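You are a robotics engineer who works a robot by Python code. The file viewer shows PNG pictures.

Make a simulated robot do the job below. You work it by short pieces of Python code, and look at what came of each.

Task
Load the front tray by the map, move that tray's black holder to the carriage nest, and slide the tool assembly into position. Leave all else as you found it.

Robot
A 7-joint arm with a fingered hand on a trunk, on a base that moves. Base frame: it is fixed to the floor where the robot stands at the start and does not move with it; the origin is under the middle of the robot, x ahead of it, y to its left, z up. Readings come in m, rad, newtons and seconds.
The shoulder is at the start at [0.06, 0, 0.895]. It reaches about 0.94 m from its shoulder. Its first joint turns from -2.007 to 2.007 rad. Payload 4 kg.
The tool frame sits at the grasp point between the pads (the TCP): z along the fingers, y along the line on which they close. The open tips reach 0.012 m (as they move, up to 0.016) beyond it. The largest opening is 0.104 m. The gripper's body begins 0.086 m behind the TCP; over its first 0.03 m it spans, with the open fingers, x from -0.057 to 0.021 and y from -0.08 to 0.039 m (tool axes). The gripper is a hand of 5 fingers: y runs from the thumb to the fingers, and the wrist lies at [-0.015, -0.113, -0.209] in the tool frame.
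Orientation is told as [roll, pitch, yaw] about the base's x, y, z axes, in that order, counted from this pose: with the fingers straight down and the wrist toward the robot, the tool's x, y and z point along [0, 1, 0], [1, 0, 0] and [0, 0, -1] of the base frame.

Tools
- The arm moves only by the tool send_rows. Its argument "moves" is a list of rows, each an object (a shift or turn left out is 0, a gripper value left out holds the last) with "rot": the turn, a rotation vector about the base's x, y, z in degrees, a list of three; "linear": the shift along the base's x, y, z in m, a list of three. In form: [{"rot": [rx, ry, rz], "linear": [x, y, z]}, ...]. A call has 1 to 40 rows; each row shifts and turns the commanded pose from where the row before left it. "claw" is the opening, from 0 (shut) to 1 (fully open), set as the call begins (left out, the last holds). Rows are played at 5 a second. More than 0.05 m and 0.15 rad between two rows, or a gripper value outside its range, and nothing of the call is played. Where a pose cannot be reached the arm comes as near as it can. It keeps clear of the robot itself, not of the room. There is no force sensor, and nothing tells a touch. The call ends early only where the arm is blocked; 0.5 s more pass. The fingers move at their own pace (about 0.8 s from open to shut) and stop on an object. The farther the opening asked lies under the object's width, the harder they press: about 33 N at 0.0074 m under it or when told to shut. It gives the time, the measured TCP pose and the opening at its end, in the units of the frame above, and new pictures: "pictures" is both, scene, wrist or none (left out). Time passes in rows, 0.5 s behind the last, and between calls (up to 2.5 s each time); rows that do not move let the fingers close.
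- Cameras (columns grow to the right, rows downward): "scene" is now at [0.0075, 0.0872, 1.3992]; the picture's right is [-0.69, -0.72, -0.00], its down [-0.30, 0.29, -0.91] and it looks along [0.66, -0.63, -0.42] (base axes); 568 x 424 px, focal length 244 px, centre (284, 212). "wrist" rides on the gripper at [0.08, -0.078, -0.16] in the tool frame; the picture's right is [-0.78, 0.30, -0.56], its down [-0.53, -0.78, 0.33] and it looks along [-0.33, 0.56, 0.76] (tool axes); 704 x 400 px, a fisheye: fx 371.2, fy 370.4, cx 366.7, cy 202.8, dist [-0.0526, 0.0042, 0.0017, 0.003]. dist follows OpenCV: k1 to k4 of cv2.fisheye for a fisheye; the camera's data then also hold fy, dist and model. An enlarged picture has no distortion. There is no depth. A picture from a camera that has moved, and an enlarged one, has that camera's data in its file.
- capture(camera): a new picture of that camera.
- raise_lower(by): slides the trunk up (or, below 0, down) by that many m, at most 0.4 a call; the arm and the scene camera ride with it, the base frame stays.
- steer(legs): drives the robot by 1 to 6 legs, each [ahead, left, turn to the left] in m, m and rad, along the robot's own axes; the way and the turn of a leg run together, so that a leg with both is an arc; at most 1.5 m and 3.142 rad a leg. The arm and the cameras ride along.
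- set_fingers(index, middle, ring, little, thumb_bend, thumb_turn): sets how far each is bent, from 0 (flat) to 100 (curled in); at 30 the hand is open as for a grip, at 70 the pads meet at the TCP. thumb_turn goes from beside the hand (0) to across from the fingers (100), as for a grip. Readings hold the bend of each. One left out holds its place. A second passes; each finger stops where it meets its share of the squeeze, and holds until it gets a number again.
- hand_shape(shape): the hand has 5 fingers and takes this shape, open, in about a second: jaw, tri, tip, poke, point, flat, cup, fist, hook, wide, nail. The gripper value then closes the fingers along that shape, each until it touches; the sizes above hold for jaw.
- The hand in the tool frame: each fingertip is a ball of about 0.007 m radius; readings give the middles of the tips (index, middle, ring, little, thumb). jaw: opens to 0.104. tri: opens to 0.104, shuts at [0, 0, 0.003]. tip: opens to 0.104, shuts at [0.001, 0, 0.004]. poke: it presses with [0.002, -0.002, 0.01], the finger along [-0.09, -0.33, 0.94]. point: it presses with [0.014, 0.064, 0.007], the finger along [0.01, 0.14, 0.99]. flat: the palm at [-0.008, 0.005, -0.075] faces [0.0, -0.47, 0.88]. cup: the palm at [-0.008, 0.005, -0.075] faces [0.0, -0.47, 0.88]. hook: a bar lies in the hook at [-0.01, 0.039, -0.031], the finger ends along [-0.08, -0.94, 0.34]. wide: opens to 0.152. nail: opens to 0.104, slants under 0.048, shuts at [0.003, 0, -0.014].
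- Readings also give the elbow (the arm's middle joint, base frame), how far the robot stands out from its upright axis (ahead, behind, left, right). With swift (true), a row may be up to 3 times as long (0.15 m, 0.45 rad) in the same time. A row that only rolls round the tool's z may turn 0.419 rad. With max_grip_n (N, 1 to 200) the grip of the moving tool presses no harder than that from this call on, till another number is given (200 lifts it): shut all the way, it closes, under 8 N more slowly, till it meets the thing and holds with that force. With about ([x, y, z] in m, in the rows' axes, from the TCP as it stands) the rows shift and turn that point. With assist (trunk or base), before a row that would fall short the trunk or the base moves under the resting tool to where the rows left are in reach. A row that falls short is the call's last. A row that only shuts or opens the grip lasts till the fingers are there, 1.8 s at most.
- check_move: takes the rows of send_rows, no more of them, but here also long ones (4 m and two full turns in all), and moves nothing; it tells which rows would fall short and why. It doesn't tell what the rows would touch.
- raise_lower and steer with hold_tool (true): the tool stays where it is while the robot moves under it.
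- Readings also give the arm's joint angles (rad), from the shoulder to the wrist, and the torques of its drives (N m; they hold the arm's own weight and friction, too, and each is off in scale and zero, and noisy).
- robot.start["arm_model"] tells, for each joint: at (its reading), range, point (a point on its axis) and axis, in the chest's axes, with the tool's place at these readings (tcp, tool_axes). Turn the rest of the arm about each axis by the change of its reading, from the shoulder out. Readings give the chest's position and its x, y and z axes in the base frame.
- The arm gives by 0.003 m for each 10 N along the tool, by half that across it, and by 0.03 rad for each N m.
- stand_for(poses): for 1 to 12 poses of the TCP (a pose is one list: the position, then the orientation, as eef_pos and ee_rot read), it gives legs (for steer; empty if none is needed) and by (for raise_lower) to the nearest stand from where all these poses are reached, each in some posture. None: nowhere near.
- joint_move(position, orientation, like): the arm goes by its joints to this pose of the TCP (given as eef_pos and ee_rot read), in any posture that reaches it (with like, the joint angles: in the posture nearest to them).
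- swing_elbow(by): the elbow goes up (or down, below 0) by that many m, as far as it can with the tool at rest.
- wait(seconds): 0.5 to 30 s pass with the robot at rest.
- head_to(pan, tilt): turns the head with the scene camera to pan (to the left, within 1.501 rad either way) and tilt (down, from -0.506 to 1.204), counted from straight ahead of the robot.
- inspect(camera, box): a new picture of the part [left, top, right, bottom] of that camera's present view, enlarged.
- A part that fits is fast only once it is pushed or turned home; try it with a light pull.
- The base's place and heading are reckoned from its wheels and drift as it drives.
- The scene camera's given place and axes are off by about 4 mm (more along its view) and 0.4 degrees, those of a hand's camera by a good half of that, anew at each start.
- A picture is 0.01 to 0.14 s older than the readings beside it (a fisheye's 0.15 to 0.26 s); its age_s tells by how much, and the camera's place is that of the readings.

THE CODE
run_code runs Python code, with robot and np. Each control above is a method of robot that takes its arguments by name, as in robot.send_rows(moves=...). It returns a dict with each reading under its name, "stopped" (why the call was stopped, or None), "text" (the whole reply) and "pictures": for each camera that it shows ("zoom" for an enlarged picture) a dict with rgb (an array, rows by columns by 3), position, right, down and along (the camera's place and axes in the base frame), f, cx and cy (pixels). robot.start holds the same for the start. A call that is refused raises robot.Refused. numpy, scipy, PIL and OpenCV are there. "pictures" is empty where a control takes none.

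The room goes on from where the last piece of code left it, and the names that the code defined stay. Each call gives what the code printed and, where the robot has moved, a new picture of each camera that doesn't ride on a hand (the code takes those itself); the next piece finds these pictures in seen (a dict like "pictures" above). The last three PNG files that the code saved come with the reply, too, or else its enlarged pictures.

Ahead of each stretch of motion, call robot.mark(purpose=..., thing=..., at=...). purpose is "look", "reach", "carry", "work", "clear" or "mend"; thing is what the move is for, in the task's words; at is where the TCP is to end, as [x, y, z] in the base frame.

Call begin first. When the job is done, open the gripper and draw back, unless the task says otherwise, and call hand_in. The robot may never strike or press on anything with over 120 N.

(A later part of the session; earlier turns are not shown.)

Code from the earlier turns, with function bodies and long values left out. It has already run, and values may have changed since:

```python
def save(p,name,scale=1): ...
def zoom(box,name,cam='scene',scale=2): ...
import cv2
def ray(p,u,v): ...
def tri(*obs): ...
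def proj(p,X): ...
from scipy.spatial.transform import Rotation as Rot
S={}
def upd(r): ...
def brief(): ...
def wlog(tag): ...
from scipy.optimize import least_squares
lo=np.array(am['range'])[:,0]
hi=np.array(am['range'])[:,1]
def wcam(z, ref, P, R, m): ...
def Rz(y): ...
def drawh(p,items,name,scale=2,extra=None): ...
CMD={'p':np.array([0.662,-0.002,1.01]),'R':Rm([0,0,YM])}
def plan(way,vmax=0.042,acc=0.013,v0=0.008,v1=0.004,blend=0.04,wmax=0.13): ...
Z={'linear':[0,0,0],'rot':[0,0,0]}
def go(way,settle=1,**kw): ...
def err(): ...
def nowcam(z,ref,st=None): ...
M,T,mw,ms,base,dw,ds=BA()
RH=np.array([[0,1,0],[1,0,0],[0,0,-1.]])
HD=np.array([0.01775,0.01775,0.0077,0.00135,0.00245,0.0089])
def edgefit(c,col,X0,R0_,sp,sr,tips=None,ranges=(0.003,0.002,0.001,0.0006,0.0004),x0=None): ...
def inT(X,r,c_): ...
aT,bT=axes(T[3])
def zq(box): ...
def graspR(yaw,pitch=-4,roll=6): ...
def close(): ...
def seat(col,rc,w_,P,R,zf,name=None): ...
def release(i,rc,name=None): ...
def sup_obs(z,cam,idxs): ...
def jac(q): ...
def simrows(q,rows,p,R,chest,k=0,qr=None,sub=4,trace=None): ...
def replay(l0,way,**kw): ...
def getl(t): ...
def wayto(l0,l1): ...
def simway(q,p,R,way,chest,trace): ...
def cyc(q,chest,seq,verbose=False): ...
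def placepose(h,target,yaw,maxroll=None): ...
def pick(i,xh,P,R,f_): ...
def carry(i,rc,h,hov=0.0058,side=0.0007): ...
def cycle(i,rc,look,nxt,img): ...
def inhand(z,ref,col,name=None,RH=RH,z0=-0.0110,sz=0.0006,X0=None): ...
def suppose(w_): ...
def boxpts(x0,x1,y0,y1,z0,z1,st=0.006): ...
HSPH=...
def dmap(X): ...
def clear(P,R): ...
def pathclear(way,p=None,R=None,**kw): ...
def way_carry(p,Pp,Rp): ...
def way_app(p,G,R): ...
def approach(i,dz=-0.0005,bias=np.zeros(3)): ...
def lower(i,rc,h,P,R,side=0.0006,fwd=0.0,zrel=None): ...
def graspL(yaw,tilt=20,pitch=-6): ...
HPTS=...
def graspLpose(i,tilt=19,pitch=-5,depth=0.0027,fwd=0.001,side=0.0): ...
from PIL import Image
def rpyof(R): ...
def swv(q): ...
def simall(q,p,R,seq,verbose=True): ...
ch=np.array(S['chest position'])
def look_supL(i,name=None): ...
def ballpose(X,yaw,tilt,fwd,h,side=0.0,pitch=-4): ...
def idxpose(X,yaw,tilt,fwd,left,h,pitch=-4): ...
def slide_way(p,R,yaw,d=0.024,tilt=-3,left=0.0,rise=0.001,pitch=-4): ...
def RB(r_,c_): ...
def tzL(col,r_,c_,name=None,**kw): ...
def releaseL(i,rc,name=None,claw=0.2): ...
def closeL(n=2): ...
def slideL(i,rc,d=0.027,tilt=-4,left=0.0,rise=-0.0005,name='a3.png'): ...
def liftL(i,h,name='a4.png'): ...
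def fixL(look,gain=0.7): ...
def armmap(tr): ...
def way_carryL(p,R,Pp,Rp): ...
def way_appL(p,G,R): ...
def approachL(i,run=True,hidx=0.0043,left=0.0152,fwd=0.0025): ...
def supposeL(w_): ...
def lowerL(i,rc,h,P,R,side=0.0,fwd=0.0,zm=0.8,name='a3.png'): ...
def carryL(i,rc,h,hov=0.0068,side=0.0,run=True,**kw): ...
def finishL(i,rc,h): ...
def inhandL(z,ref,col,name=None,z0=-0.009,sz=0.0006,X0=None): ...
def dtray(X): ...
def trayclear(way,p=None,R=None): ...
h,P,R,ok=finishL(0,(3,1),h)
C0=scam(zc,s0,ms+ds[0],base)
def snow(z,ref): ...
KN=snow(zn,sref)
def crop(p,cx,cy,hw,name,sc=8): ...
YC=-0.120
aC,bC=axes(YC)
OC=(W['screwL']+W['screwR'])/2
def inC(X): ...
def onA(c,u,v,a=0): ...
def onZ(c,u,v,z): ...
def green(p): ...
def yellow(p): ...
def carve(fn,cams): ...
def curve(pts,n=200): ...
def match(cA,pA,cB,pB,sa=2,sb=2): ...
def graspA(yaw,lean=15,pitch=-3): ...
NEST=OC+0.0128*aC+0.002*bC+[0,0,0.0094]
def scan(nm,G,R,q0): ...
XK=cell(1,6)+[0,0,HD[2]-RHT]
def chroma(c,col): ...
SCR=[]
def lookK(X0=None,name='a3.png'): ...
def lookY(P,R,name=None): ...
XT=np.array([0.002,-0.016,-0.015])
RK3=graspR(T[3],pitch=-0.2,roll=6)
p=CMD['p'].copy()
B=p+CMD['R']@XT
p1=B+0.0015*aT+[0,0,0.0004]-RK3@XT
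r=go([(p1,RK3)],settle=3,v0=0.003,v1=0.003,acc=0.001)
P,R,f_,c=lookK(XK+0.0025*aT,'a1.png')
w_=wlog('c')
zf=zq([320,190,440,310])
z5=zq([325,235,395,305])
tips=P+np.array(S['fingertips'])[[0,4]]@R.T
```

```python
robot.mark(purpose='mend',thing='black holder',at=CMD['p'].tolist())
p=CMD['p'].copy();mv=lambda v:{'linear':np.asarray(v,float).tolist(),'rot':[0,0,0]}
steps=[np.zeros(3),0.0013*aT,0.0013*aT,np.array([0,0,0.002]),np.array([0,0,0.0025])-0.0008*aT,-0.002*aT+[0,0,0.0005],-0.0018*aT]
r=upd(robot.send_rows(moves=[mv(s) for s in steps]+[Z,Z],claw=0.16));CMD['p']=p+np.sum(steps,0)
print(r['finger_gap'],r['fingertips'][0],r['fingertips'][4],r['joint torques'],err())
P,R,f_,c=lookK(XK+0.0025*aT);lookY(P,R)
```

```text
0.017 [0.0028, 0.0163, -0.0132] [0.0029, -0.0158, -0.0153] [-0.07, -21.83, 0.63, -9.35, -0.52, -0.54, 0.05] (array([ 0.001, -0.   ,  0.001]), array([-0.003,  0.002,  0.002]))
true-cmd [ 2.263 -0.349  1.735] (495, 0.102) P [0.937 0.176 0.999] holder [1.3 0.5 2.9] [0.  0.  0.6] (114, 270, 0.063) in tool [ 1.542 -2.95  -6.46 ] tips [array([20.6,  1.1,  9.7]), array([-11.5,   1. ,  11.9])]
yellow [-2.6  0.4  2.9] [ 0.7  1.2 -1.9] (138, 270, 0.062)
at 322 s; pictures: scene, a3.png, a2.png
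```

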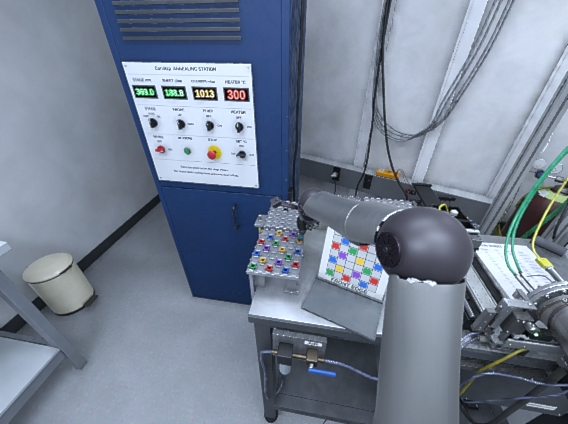

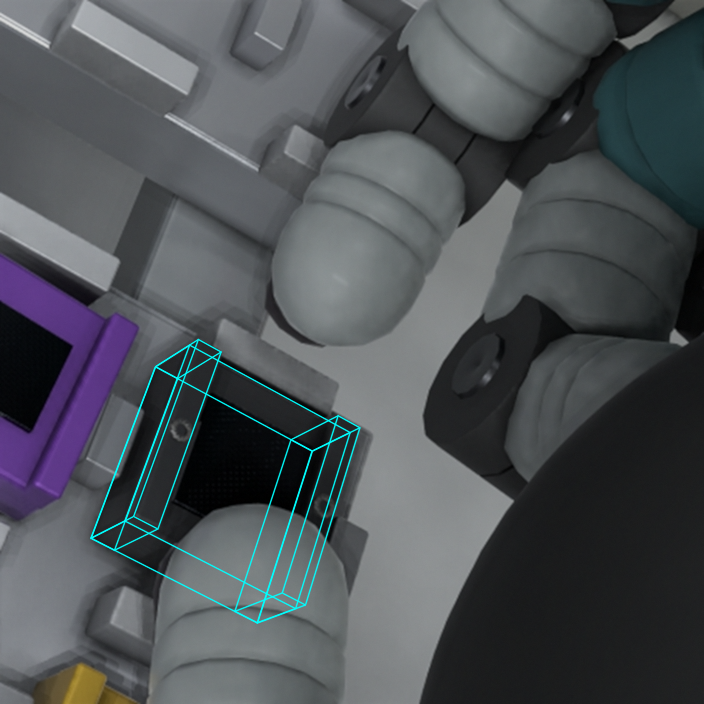

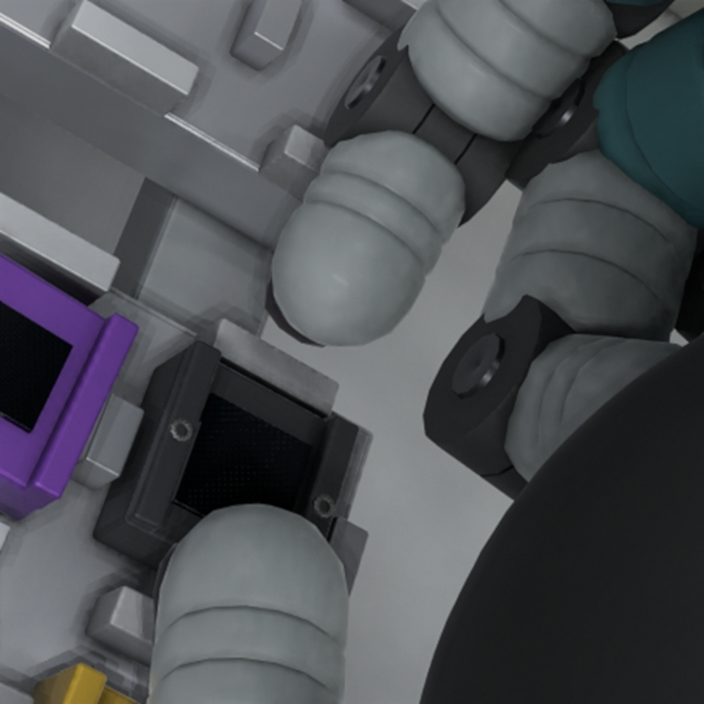

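```python
XT=np.array([0.0025,-0.0172,-0.015]);RK4=graspR(T[3],pitch=-3.0,roll=6);p=CMD['p'].copy();B=p+CMD['R']@XT
p1=B-0.0012*aT-RK4@XT
r=go([(p1,RK4)],settle=2,v0=0.005,v1=0.005)
P,R,f_,c=lookK(XK+0.0013*aT,'a1.png');th=inT(P+R@XT,1,6);print('thumb',th)
da=np.clip(-14.3-th[0],-1.5,1.5)/1000;p=CMD['p'].copy()
r=go([(p+da*aT+[0,0,-0.001],None,0.0005),(p+da*aT+[0,0,(6.9-th[2])/1000],None)],settle=3,v0=0.002,v1=0.001,acc=0.001);print(r['finger_gap'],r['fingertips'][0],r['fingertips'][4],r['joint torques'],err())
P,R,f_,c=lookK(XK+0.0013*aT);print('thumb',inT(P+R@XT,1,6));lookY(P,R)
```

```text
true-cmd [ 1.027 -0.769  2.418] (499, 0.097) P [0.935 0.175 1.001] holder [1.3 0.5 2.9] [-0.   0.   0.5] (124, 271, 0.067) in tool [ 1.96  -1.081 -4.929] tips [array([18.3,  0.6, 12. ]), array([-13.9,   0.4,  12.7])]
thumb [-15.254   0.022  12.26 ]
0.017 [0.0028, 0.0163, -0.0132] [0.0027, -0.0162, -0.0163] [0.21, -18.47, 0.55, -8.41, -0.46, -0.26, -0.06] (array([ 0.001, -0.   ,  0.003]), array([-0.002,  0.004,  0.004]))
true-cmd [ 0.784 -0.401  3.054] (492, 0.1) P [0.936 0.176 0.996] holder [1.3 0.6 2.9] [0.  0.  0.5] (123, 271, 0.067) in tool [ 2.196 -1.496 -9.677] tips [array([19. ,  0.9,  7.2]), array([-13.6,   0.4,   8.9])]
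thumb [-14.589   0.365   7.531]
yellow [-2.7  0.6  2.9] [-1.8  0.2 -2.5] (118, 270, 0.079)
at 325 s; pictures: scene, a1.png, a3.png, a2.png
```

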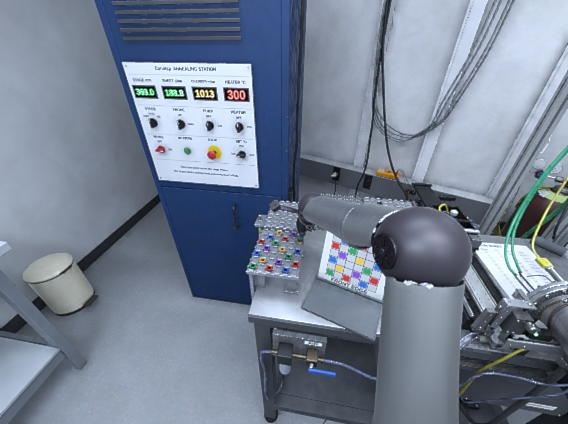

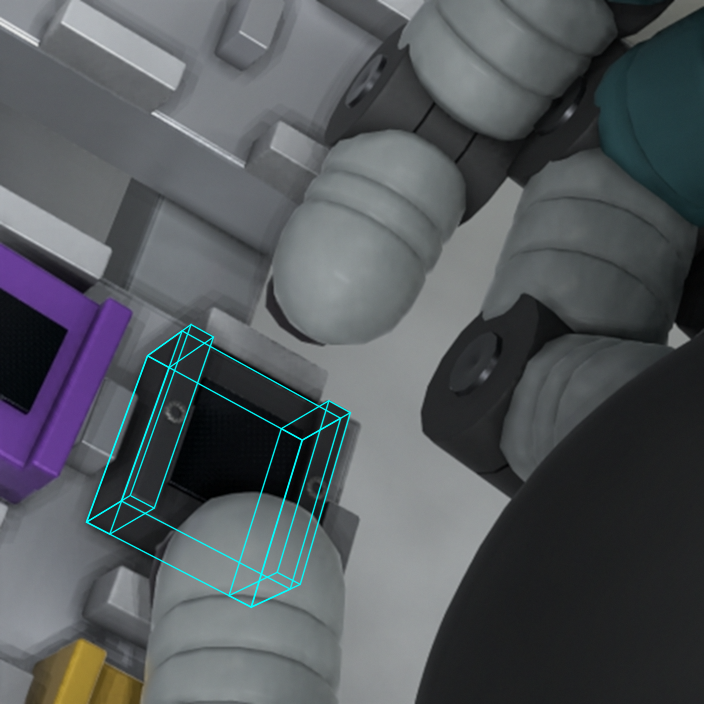

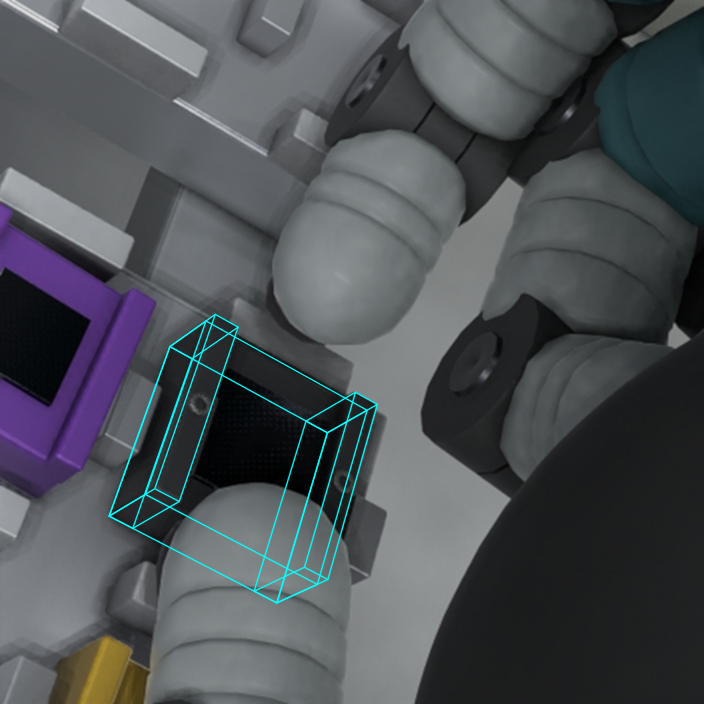

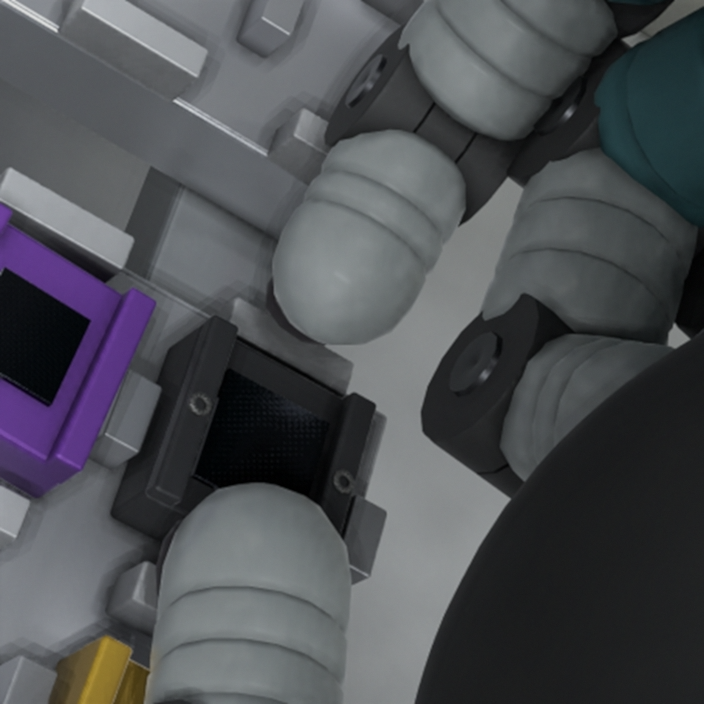

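```python
def thumbpos(zf,P,R,c):
    # the thumb tip's outline in the close picture gives its sideways place better than the noisy reading
    g=zf['rgb'].astype(float).mean(2)[440:560,235:275].mean(1);k=np.argmax(np.diff(cv2.GaussianBlur(g.astype(np.float32),(0,0),1.0).ravel()));return 440+k
p=CMD['p'].copy()
r=go([(p+[0,0,0.003],None,0.0005),(p+[0,0,0.003]-0.0022*aT,None,0.0005),(p+[0,0,-0.0003]-0.0022*aT,None)],settle=3,v0=0.002,v1=0.001,acc=0.001);print(r['finger_gap'],r['fingertips'][0],r['fingertips'][4],r['joint torques'],err())
P,R,f_,c=lookK(XK+0.0013*aT);XT=np.array([0.0025,-0.0163,-0.015]);print('thumb nominal',inT(P+R@XT,1,6),'top row',thumbpos(c,P,R,c));lookY(P,R,'a4.png')
```

```text
0.0173 [0.0028, 0.0163, -0.0132] [0.0027, -0.0162, -0.0163] [0.59, -18.56, 0.58, -8.17, -0.53, -0.33, -0.06] (array([ 0.001, -0.001,  0.002]), array([-0.002,  0.006,  0.004]))
true-cmd [ 0.994 -0.83   3.077] (500, 0.122) P [0.934 0.175 0.996] holder [-0.4  0.6  2.9] [0.  0.  0.5] (101, 271, 0.053) in tool [ 2.561 -1.24  -9.906] tips [array([17. ,  0.5,  7. ]), array([-15.6,   0. ,   8.6])]
thumb nominal [-15.626  -0.034   7.298] top row 486
yellow [-2.6  0.6  2.9] [-1.3  0.2 -2.4] (122, 270, 0.089)
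at 326 s; pictures: scene, a3.png, a2.png, a4.png
```

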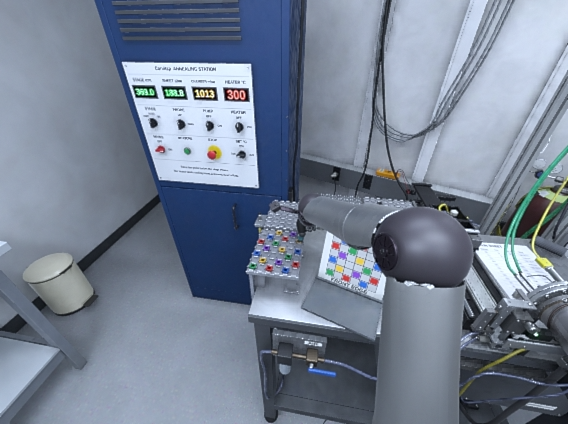

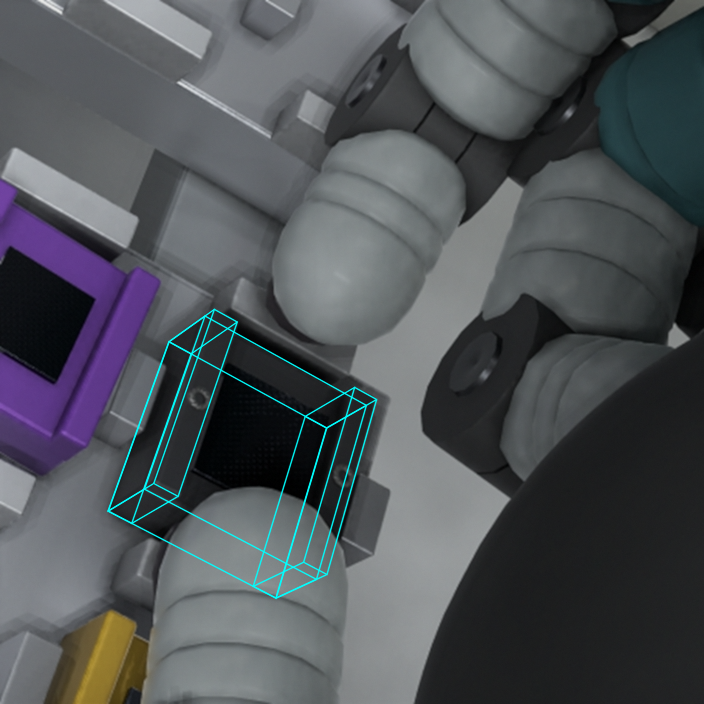

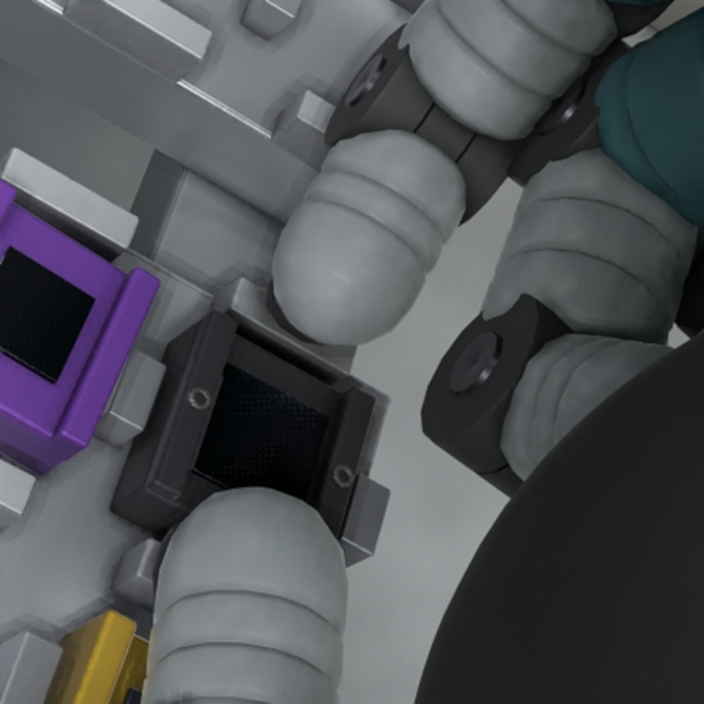

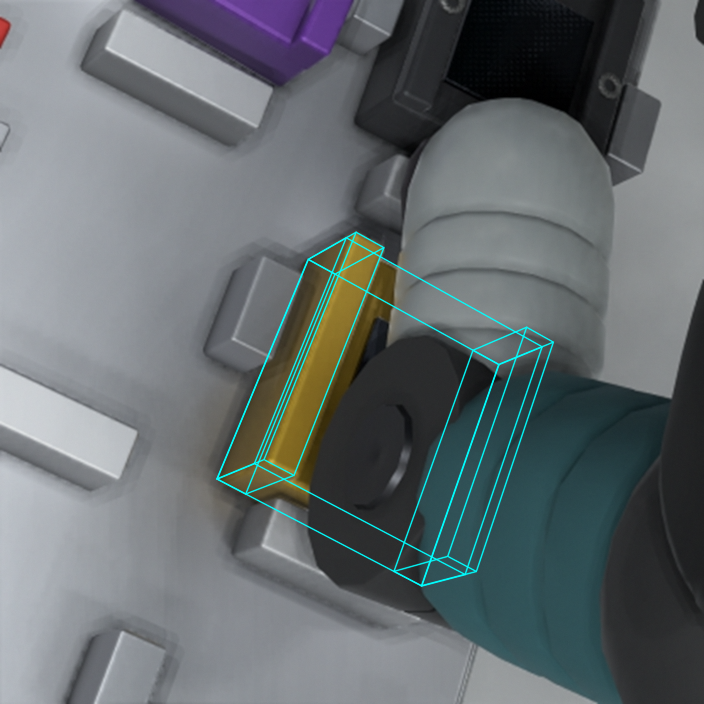

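```python
closeL(3)
P,R,f_,c=lookK(XK);print(S['joint torques'],err(),'top row',thumbpos(c,P,R,c))
```

```text
closed t 327.5 0.0132 [0.0033, 0.0141, -0.0131] [0.0027, -0.0152, -0.0165] [73.0, 96.0, 98.0, 99.0, 50.0, 100.0]
true-cmd [ 0.996 -1.038  2.61 ] (497, 0.115) P [0.934 0.175 0.995] holder [0.7 0.2 2.9] [-0.  0. -1.] (125, 271, 0.054) in tool [  2.392  -0.234 -10.349] tips [array([14.9,  0.8,  6.3]), array([-14.5,  -0.2,   8.4])]
[-0.23, -19.56, 1.06, -8.28, -0.6, -0.45, 0.01] (array([ 0.001, -0.001,  0.001]), array([-0.003,  0.005,  0.001])) top row 471
at 328 s; pictures: scene, a3.png, a2.png
```

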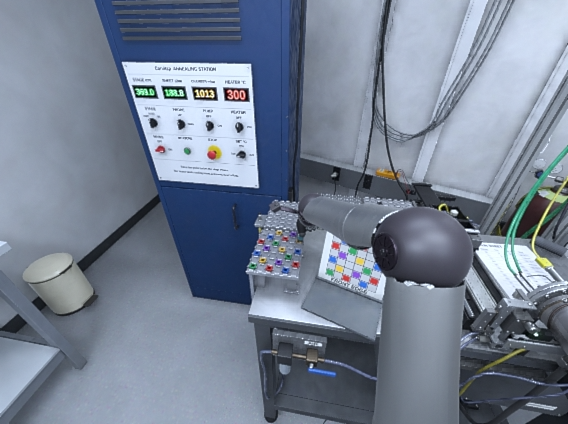

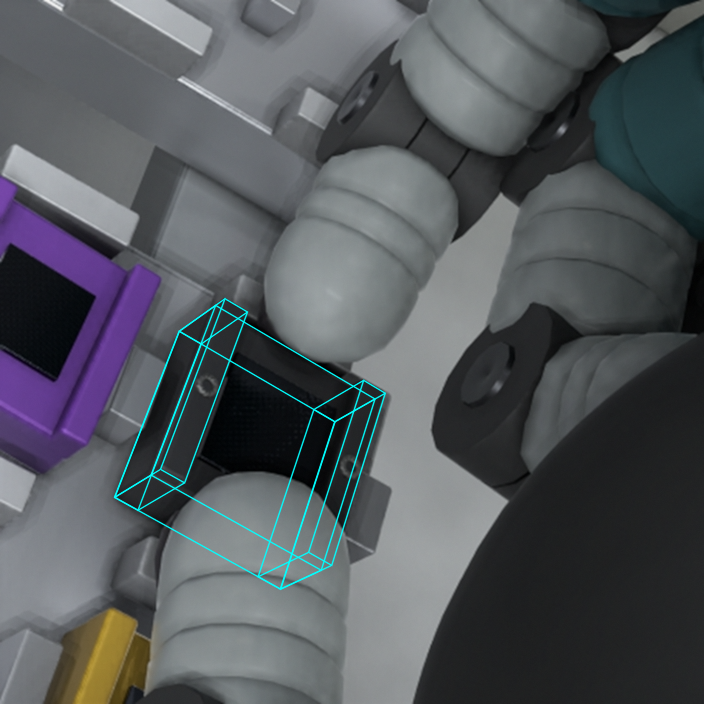

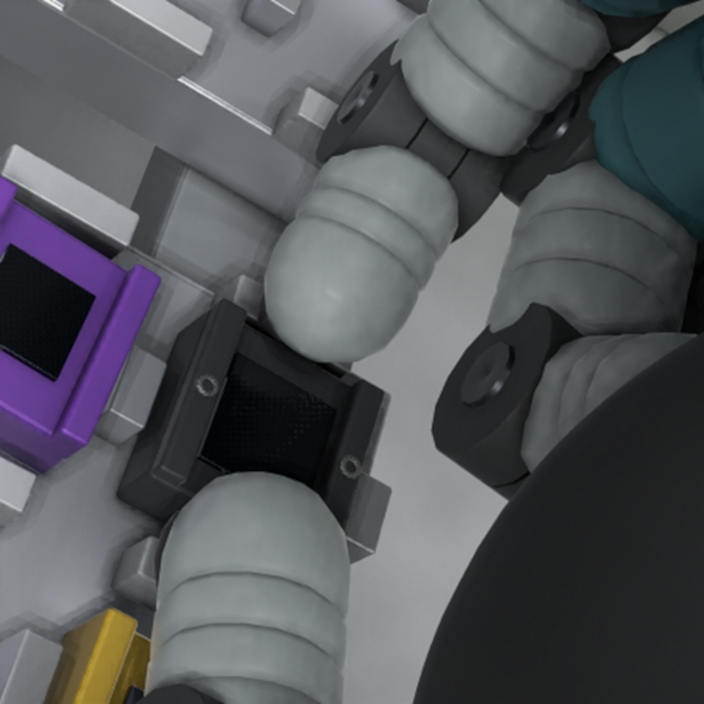

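```python
robot.mark(purpose='carry',thing='black holder',at=(NEST+[0,0,0.004]).tolist())
p=CMD['p'].copy();r=go([(p+[0,0,0.0085],None)],settle=3,v0=0.003,v1=0.002,acc=0.002);print(r['finger_gap'],r['fingertips'][0],r['fingertips'][4],err())
def inhandK(name='a3.png',z0=-0.0102,starts=(-4,-10,-18)):
    w_=wlog('c');zf=zq([320,190,440,310]);c=wcam(zf,w_,np.zeros(3),np.eye(3),mw);tips=np.array(S['fingertips'])[[0,4]];best=None
    for ry in starts:
        out=edgefit(c,'K',np.array([0.0022,-0.001,z0]),RH,[0.002,0.0015,0.0006],[0.1,0.3,0.1],tips,ranges=(0.002,0.001,0.0006,0.0004),x0=[0,0,0,0.04,np.radians(ry),0])
        if out is None: continue
        sc=out[3][0]/(1+out[3][2]/0.1)
        if best is None or sc>best[0]: best=(sc,out)
    h=best[1];print('in hand',h[0]*1000,np.degrees(h[2]).round(1),h[3],'screws',[proj(c,h[0]+h[1]@s).round(0) for s in SCR]);drawh(c,[h[:2]],name,1);save(zf,'a2.png',1);return h,c
h,ch_=inhandK()
```

```text
0.0131 [0.0033, 0.0141, -0.0131] [0.0027, -0.0152, -0.0165] (array([ 0.   , -0.   ,  0.002]), array([-0.003,  0.004,  0.003]))
in hand [ 2.296  0.064 -9.985] [ 4.6 -6.7  1.7] (91, 271, 0.028) screws [array([206., 385.]), array([348., 465.])]
at 329 s; pictures: scene, a3.png, a2.png
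```

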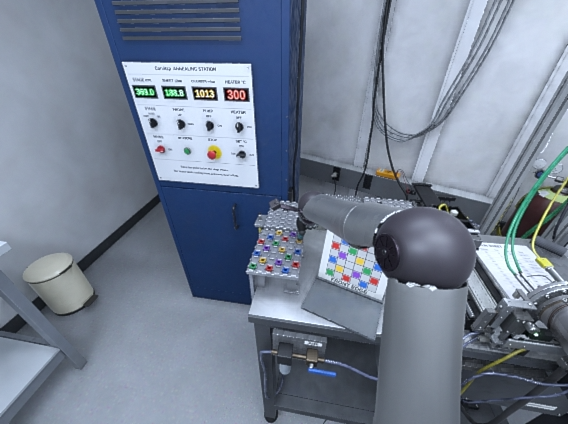

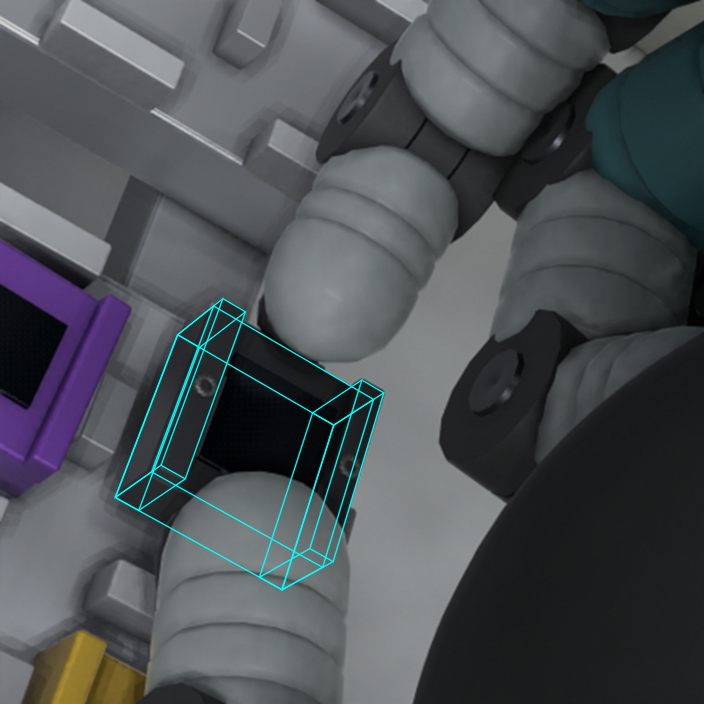

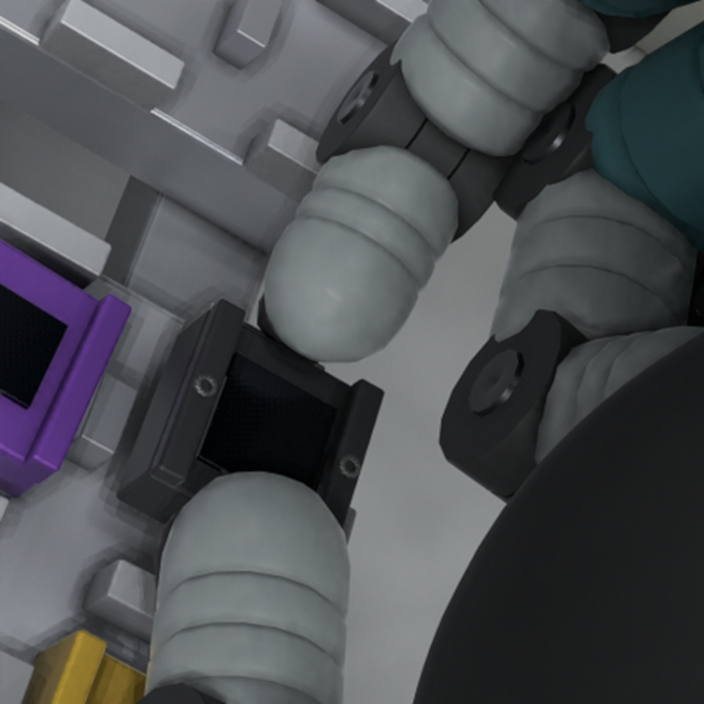

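```python
r=upd(robot.wait(seconds=1.0));print(r['finger_gap'])
h,ch_=inhandK()
HKn=(np.array([0.00235,-0.0001,-0.0102]),Rot.from_rotvec(np.radians([3.6,-6.7,1.2])).as_matrix()@RH)
def nestpose(h,lean,dyaw=0.0,pitch=-3.6,dz=0.005,da=0.0,db=0.0):
    R=graspA(YC+np.radians(dyaw),lean,pitch);bot=h[0]+h[1]@np.array([0,0,-HD[2]])
    return NEST+[0,0,dz]+da*aC+db*bC-R@bot,R
PN,RN=nestpose(HKn,19,dz=0.035);p=CMD['p']
wayN=[(p+[0,0,0.022],None,0.012),([0.94,0.165,1.10],graspR(T[3]-0.15,-2,6),0.05),([0.94,0.0,1.145],graspR(-0.9,-2,8),0.08),([0.915,-0.22,1.12],graspA(YC,14,-3),0.08),(PN+[0,0,0.022],RN,0.025),(PN,RN)]
tr=[];q2,_,_=simway(np.array(S['joint angles']),p,CMD['R'],wayN,ch,tr);tr=np.array(tr)
print(pathclear(wayN).round(3)[::3],armmap(tr),q2,swv(q2),np.minimum(tr-lo,hi-tr).min(),np.abs(tr[:,5]).min())
rows,_,_=plan(wayN,v0=0.005,v1=0.003,acc=0.008);print(len(rows),robot.check_move(moves=rows)['text'])
print(np.degrees(Rot.from_matrix(Rz(YC-np.pi/2).T@RN@HKn[1]).as_rotvec()))
```

```text
0.0131
in hand [ 2.284  0.065 -9.957] [ 4.4 -6.6  1.7] (92, 271, 0.03) screws [array([206., 386.]), array([348., 465.])]
[0.014 0.016 0.018 0.025 0.034 0.03  0.021 0.029 0.039 0.05  0.06  0.072 0.081 0.084 0.091 0.109 0.13  0.142 0.15  0.149 0.143] 0.07312205198440294 [ 0.378  0.795 -0.207  0.93  -0.499  0.927  1.512] -0.1557967452429076 0.7692933863016311 0.5247196000108401
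23 every row is in reach
fingertips at the last pose, as now bent (base frame): [[0.912, -0.369, 1.069], [0.891, -0.347, 1.102], [0.874, -0.342, 1.103], [0.861, -0.34, 1.105], [0.915, -0.34, 1.07]]
[12.303  0.168 -0.204]
at 330 s; pictures: scene, a3.png, a2.png
```

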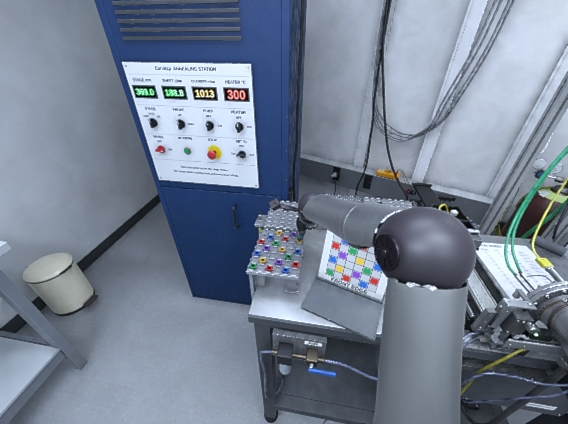

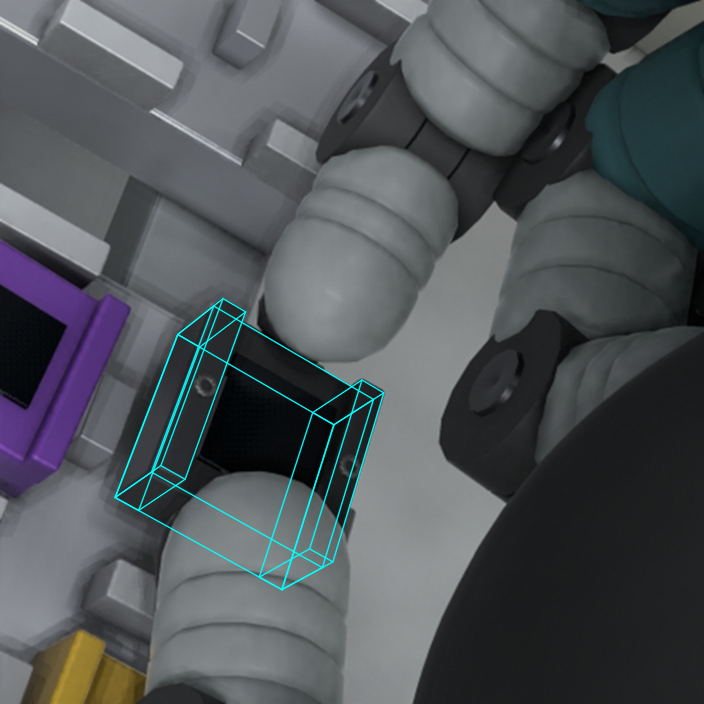

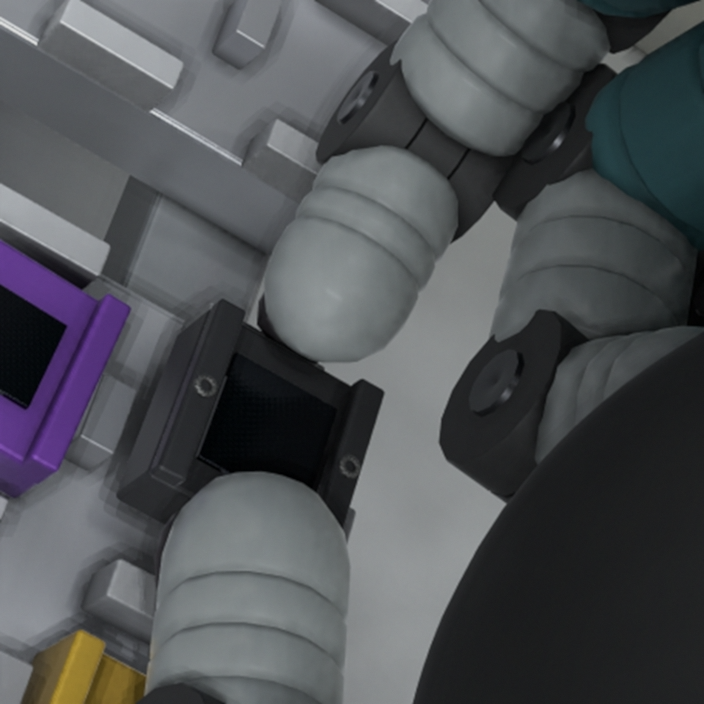

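```python
HOSE=curve([[0.766,-0.407,1.024],[0.80,-0.407,1.036],[0.832,-0.408,1.063],[0.847,-0.413,1.085],[0.860,-0.419,1.103],[0.874,-0.426,1.125],[0.885,-0.434,1.147],[0.895,-0.442,1.171],[0.902,-0.45,1.192],[0.925,-0.48,1.28],[0.94,-0.52,1.40]],120)
from scipy.spatial import cKDTree
HT=cKDTree(HOSE)
def hoseclear(P,R): return min(HT.query(P+HPTS@R.T)[0].min(),(HT.query(P+HSPH[:,:3]@R.T)[0]-HSPH[:,3]).min())-0.0045
def alongway(way,fn,p=None,R=None):
    sv=dict(CMD)
    if p is not None: CMD['p'],CMD['R']=p,R
    rows,_,_=plan(way);p,R=CMD['p'].copy(),CMD['R'];CMD.update(sv);out=[]
    for r_ in rows:
        p=p+np.array(r_['linear']);R=Rot.from_rotvec(r_['rot'],degrees=True).as_matrix()@R;out.append(fn(p,R))
    return np.array(out)
hc=alongway(wayN,hoseclear);print(hc.round(3),[round(hoseclear(*nestpose(HKn,l,dz=0.005)),4) for l in (12,19,25)]);assert hc.min()>0.006
r=go(wayN,settle=3,v0=0.005,v1=0.003,acc=0.008);brief();print(err())
wN1=wlog('n');stN1=dict(S);save(wN1,'a1.png',2);zN1=zq([320,190,440,310]);zN1b=zq([250,160,490,400]);save(zN1,'a2.png',1);save(zN1b,'a3.png',1)
```

```text
[0.518 0.522 0.521 0.506 0.476 0.443 0.412 0.382 0.351 0.32  0.288 0.258 0.224 0.184 0.144 0.104 0.067 0.038 0.021 0.018 0.018] [np.float64(0.022), np.float64(0.0207), np.float64(0.0201)]
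t 335.8 pos [0.9153, -0.3588, 1.057] rot [0.328, -0.062, -1.69] gap 0.0112 q [0.375, 0.791, -0.211, 0.925, -0.49, 0.937, 1.501] elbow [0.5487, -0.0431, 1.2896]
(array([ 0.   , -0.003,  0.003]), array([0.001, 0.003, 0.001]))
at 336 s; pictures: scene, a1.png, a2.png, a3.png
```

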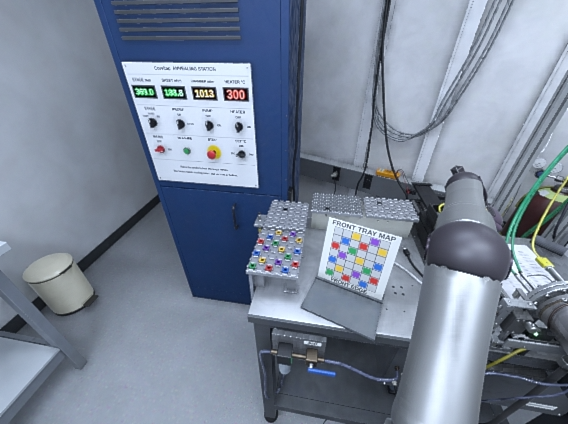

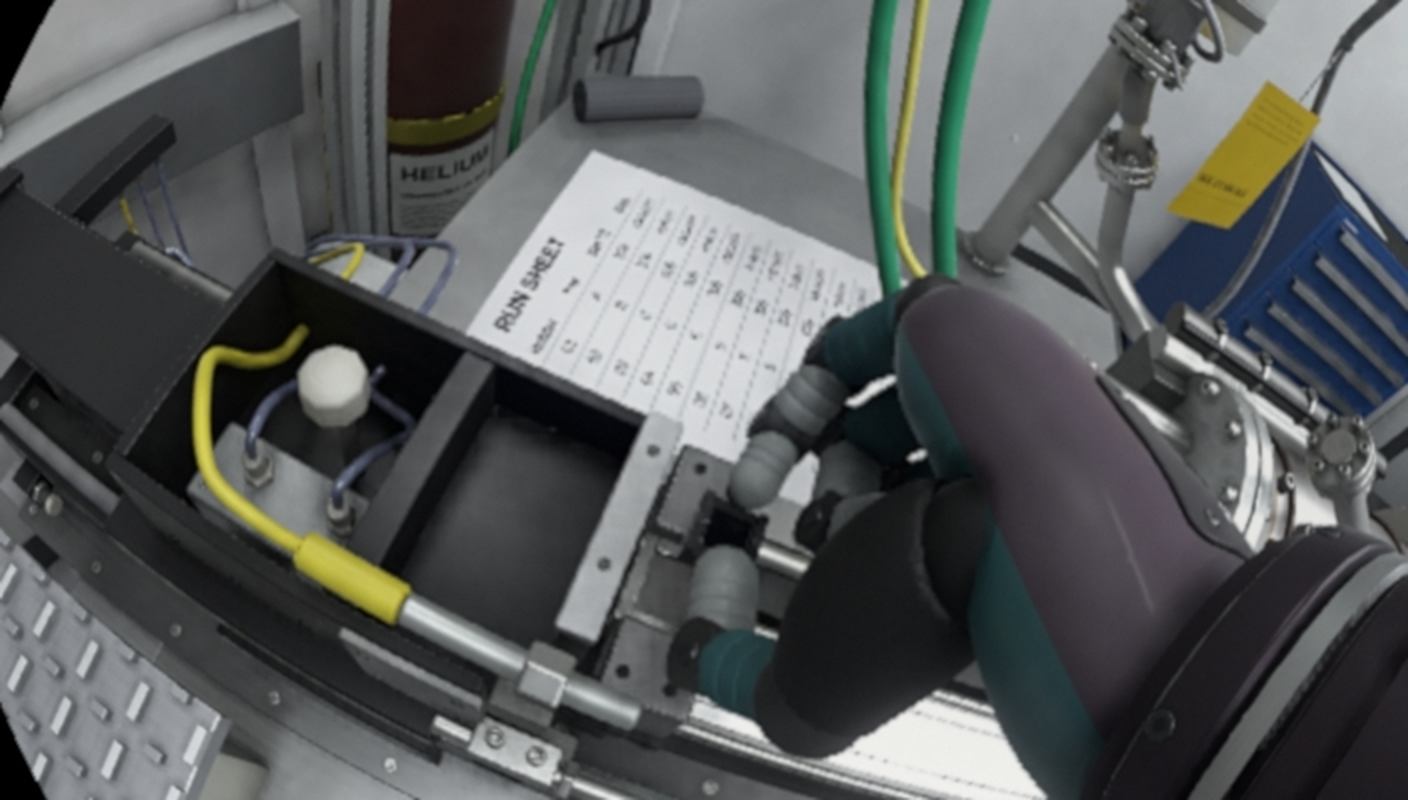

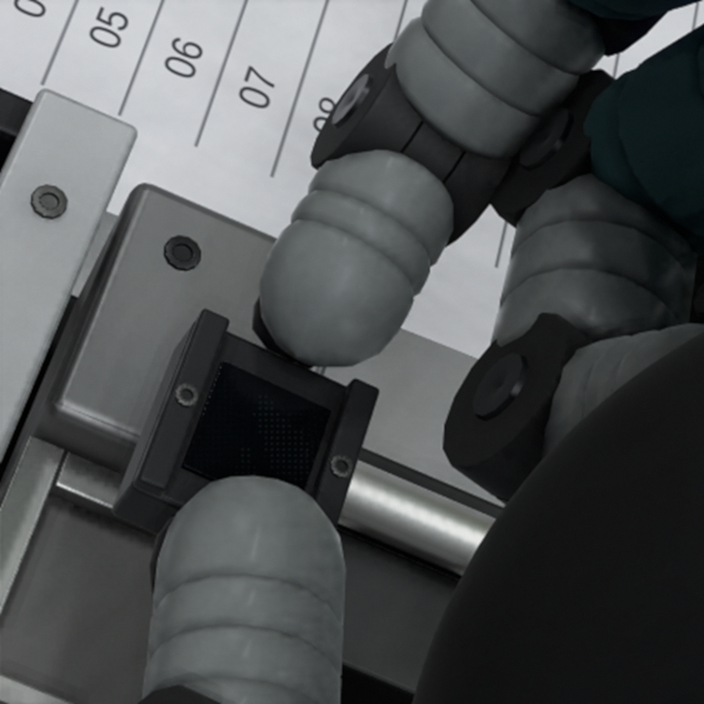

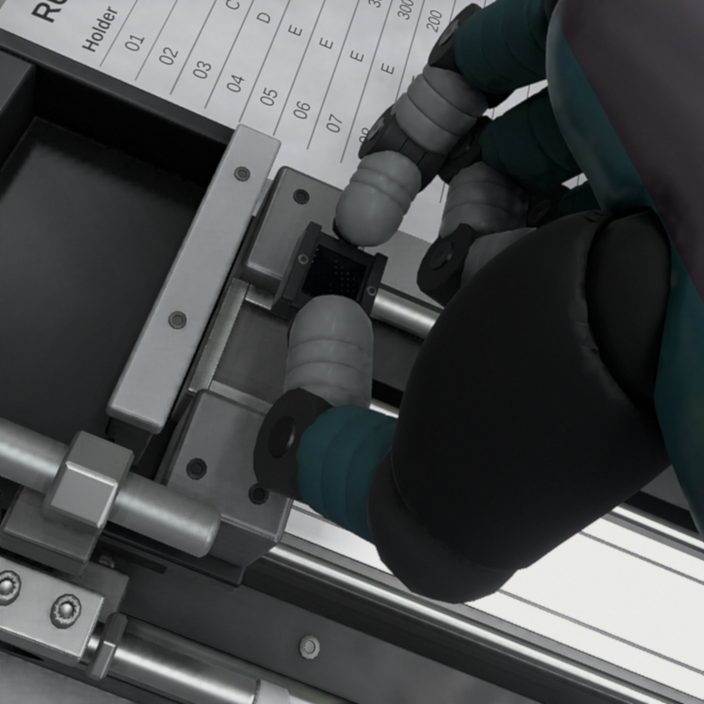

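```python
def bright(p,name,g=0.65): Image.fromarray(np.clip((p['rgb']/255.)**g*255,0,255).astype('uint8')).save(name)
zN1c=zq([290,250,380,360]);bright(zN1c,'a1.png');zN1d=zq([310,205,390,285]);bright(zN1d,'a2.png')
cN=nowcam(zN1b,wN1,stN1)
def c0(u): return (C0,202+(u[0]+0.5)/8-0.5,107+(u[1]+0.5)/8-0.5)
def kn(u): return (KN,u[0]/2-0.25,u[1]/2-0.25)
LM={'barL':((521,309),(390,101),(178,320)),'barR':((948,350),(735,127),(242,173)),'Lb':((295,460),(193,219),(197,467)),'Lf':((350,548),(228,262),(259,494)),'Rb':((1055,533),(812,255),(301,196)),'Rf':((1122,622),(850,301),None)}
for k,(a_,b_,c_) in LM.items():
    X,e=tri(kn(a_),c0(b_));s=str(inC(X))
    if c_: X2,e2=tri(kn(a_),c0(b_),(cN,*c_));s+=' | %s %s'%(inC(X2),e2)
    print(k,s,e)
```

```text
barL [31.8 12.4 31.7] | [37.9  9.4 28.7] [0.0012, 0.0009, 0.0004] [0.0004, 0.0004]
barR [ 33.2 -28.4  30.6] | [ 38.2 -31.1  28.1] [0.0011, 0.0009, 0.0003] [0.0006, 0.0006]
Lb [16.2 36.1 21.2] | [22.  33.3 18.2] [0.0013, 0.0012, 0.0003] [0.0008, 0.0008]
Lf [ 2.4 36.1 21.2] | [ 7.8 33.5 18.3] [0.0012, 0.001, 0.0004] [0.0006, 0.0006]
Rb [ 16.6 -34.8  21.2] | [ 22.1 -37.9  18.3] [0.0012, 0.001, 0.0004] [0.0006, 0.0006]
Rf [  3.  -34.8  20.9] [0.0007, 0.0007]
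at 336 s; pictures: a1.png, a2.png
```

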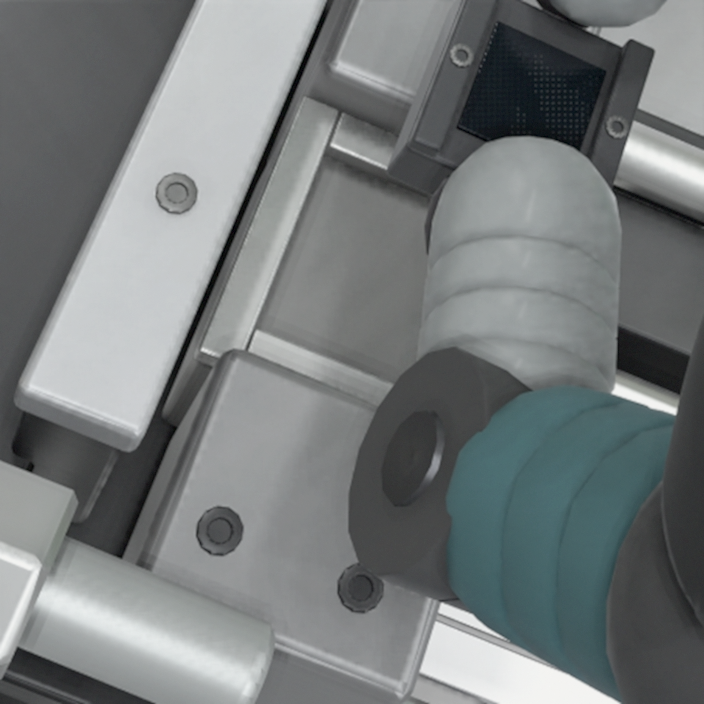

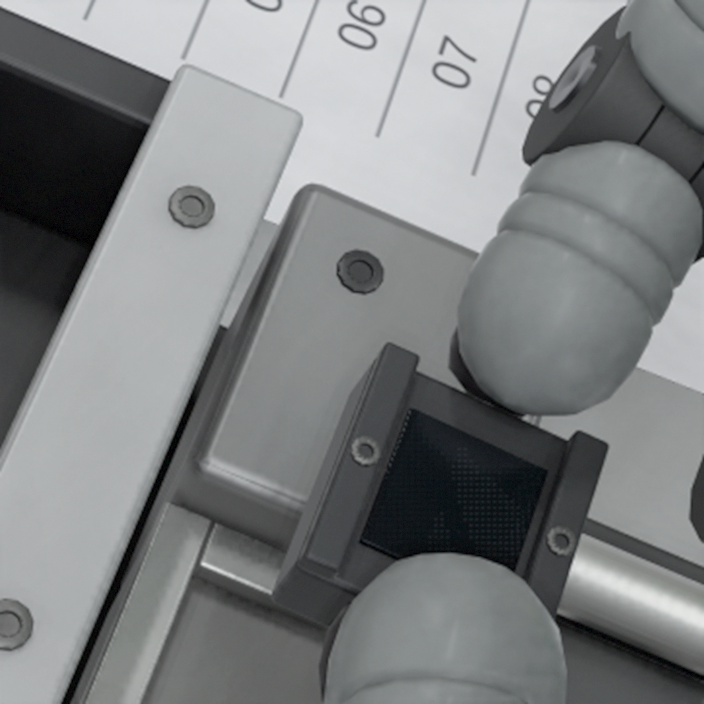

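```python
cc=nowcam(zN1c,wN1,stN1);cd=nowcam(zN1d,wN1,stN1)
def onz_(c,u,v,z):
    o,d=ray(c,u,v);return o+d*(OC[2]+z-o[2])/d[2]
ZB=0.0183
for k,u in {'Lb':(295,460),'Lf':(350,548),'Rb':(1055,533),'Rf':(1122,622),'Ltop_r':(550,615),'Rtop_l':(888,637)}.items(): print('KN',k,inC(onZ(KN,*u,ZB)))
for k,u in {'in_backR':(706,538),'in_frontR':(798,668),'in_backL?':(490,517)}.items(): print('KN',k,inC(onZ(KN,*u,ZB-0.0055)))
LW={'Lb':onz_(cc,220,530,ZB),'Lf':onz_(cc,360,587,ZB),'Rb':onz_(cd,360,272,ZB),'barL':onz_(cc,176,192,0.0285),'barR':onz_(cd,191,206,0.0285)}
for k,X in LW.items(): print(k,inC(X))
for z in (0.0118,0.0128,0.0138):
    print(z,[(k,inC(onz_(cc,*u,z))) for k,u in {'inR':(330,148),'inL':(256,330),'outR':(303,97),'outL':(199,355),'inR2':(385,168),'inL2':(410,388)}.items()])
print('blocks',[inC(onz_(cc,*u,ZB-0.0003)) for u in ((232,348),(380,412),(333,68),(410,100),(440,600),(408,695))])
print('sensor',[inC(onz_(cc,*u,0.0265)) for u in ((270,628),(60,537),(250,700))])
```

```text
KN Lb [20.8 32.5 18.3]
KN Lf [ 6.7 32.7 18.3]
KN Rb [ 21.  -38.6  18.3]
KN Rf [  7.1 -38.5  18.3]
KN Ltop_r [-1.1 17.3 18.3]
KN Rtop_l [  0.8 -14.4  18.3]
KN in_backR [21.8 -8.7 12.8]
KN in_frontR [ 1.5 -8.7 12.8]
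KN in_backL? [21.8 11.7 12.8]
Lb [22.3 33.5 18.3]
Lf [ 8.3 33.5 18.3]
Rb [ 22.4 -37.6  18.3]
barL [38.5  9.5 28.5]
barR [ 38.5 -30.6  28.5]
0.0118 [('inR', array([25.5, -8.4, 11.8])), ('inL', array([25.7, 12.7, 11.8])), ('outR', array([ 30.2, -12.7,  11.8])), ('outL', array([30. , 17.2, 11.8])), ('inR2', array([19.3, -8.8, 11.8])), ('inL2', array([ 9. , 12.2, 11.8]))]
0.0128 [('inR', array([25.6, -8. , 12.8])), ('inL', array([25.7, 13.1, 12.8])), ('outR', array([ 30.3, -12.2,  12.8])), ('outL', array([30. , 17.5, 12.8])), ('inR2', array([19.4, -8.3, 12.8])), ('inL2', array([ 9.2, 12.6, 12.8]))]
0.0138 [('inR', array([25.6, -7.5, 13.8])), ('inL', array([25.8, 13.4, 13.8])), ('outR', array([ 30.3, -11.7,  13.8])), ('outL', array([30.1, 17.9, 13.8])), ('inR2', array([19.4, -7.8, 13.8])), ('inL2', array([ 9.3, 12.9, 13.8]))]
blocks [array([27.5, 17.5, 18. ]), array([11.9, 17.7, 18. ]), array([ 28.7, -14.1,  18. ]), array([ 19.9, -14.1,  18. ]), array([ 0.8, 31.9, 18. ]), array([ 1. , 40.6, 18. ])]
sensor [array([15.8, 41.7, 26.5]), array([35.6, 41.2, 26.5]), array([15.3, 47.6, 26.5])]
at 336 s; pictures: none, as the robot has not moved
```

```python
KP=np.array([[0.2,7.55,1.35],[0.2,-7.55,1.35],[5.25,5.3,0],[5.25,-5.3,0],[-5.4,5.3,0],[8.7,8.7,1.2],[8.7,6.1,1.2],[8.7,-6.1,1.2],[8.7,-8.7,1.2],[-8.75,8.75,-7.55]])/1000
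def fitK(c,uv,z0=-0.0100,sz=0.0006,idx=None):
    uv=np.array(uv,float);X=KP if idx is None else KP[idx]
    def res(x): return np.r_[(proj(c,x[:3]+X@(Rot.from_rotvec(x[3:]).as_matrix()@RH).T)-uv).ravel()/(1.5*c['f']/2150),(x[2]-z0)/sz]
    s=least_squares(res,[0.002,-0.0005,z0,0.05,-0.2,0],x_scale=[1e-3]*3+[0.05]*3);x=s.x
    print('in hand',x[:3]*1000,np.degrees(x[3:]).round(1),'res',np.abs(s.fun[:-1]).max().round(1));return x[:3],Rot.from_rotvec(x[3:]).as_matrix()@RH,x[3:]
ct=wcam(zN1,wN1,np.zeros(3),np.eye(3),mw);print(ct['f'])
h_old=fitK(ct,[(205,385),(349,465),(236,352),(339,406),(199,455),(220,298),(243,310),(362,378),(384,391),(117,496)],z0=-0.0103)
hK=fitK(ct,[(186,394),(341,466),(221,362),(331,410),(183,466),(204,309),(228,319),(353,379),(378,388),(113,512)],z0=-0.0100)
hK_=fitK(ct,[(186,394),(341,466),(221,362),(331,410),(183,466),(204,309),(228,319),(353,379),(378,388),(113,512)],z0=-0.0100,sz=0.01)
print(S['fingertips'][0],S['fingertips'][4])
drawh(ct,[hK[:2]],'a1.png',1)
```

```text
2076.1
in hand [  2.904  -0.361 -11.094] [ 2.5 -9.1  1.5] res 2.4
in hand [  3.443  -1.18  -10.474] [  0.8 -17.3   0.8] res 1.6
in hand [  3.796  -1.549 -11.205] [  1.2 -17.1   0.8] res 1.6
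[0.0024, 0.0132, -0.0121] [0.0027, -0.0149, -0.015]
at 336 s; pictures: a1.png
```

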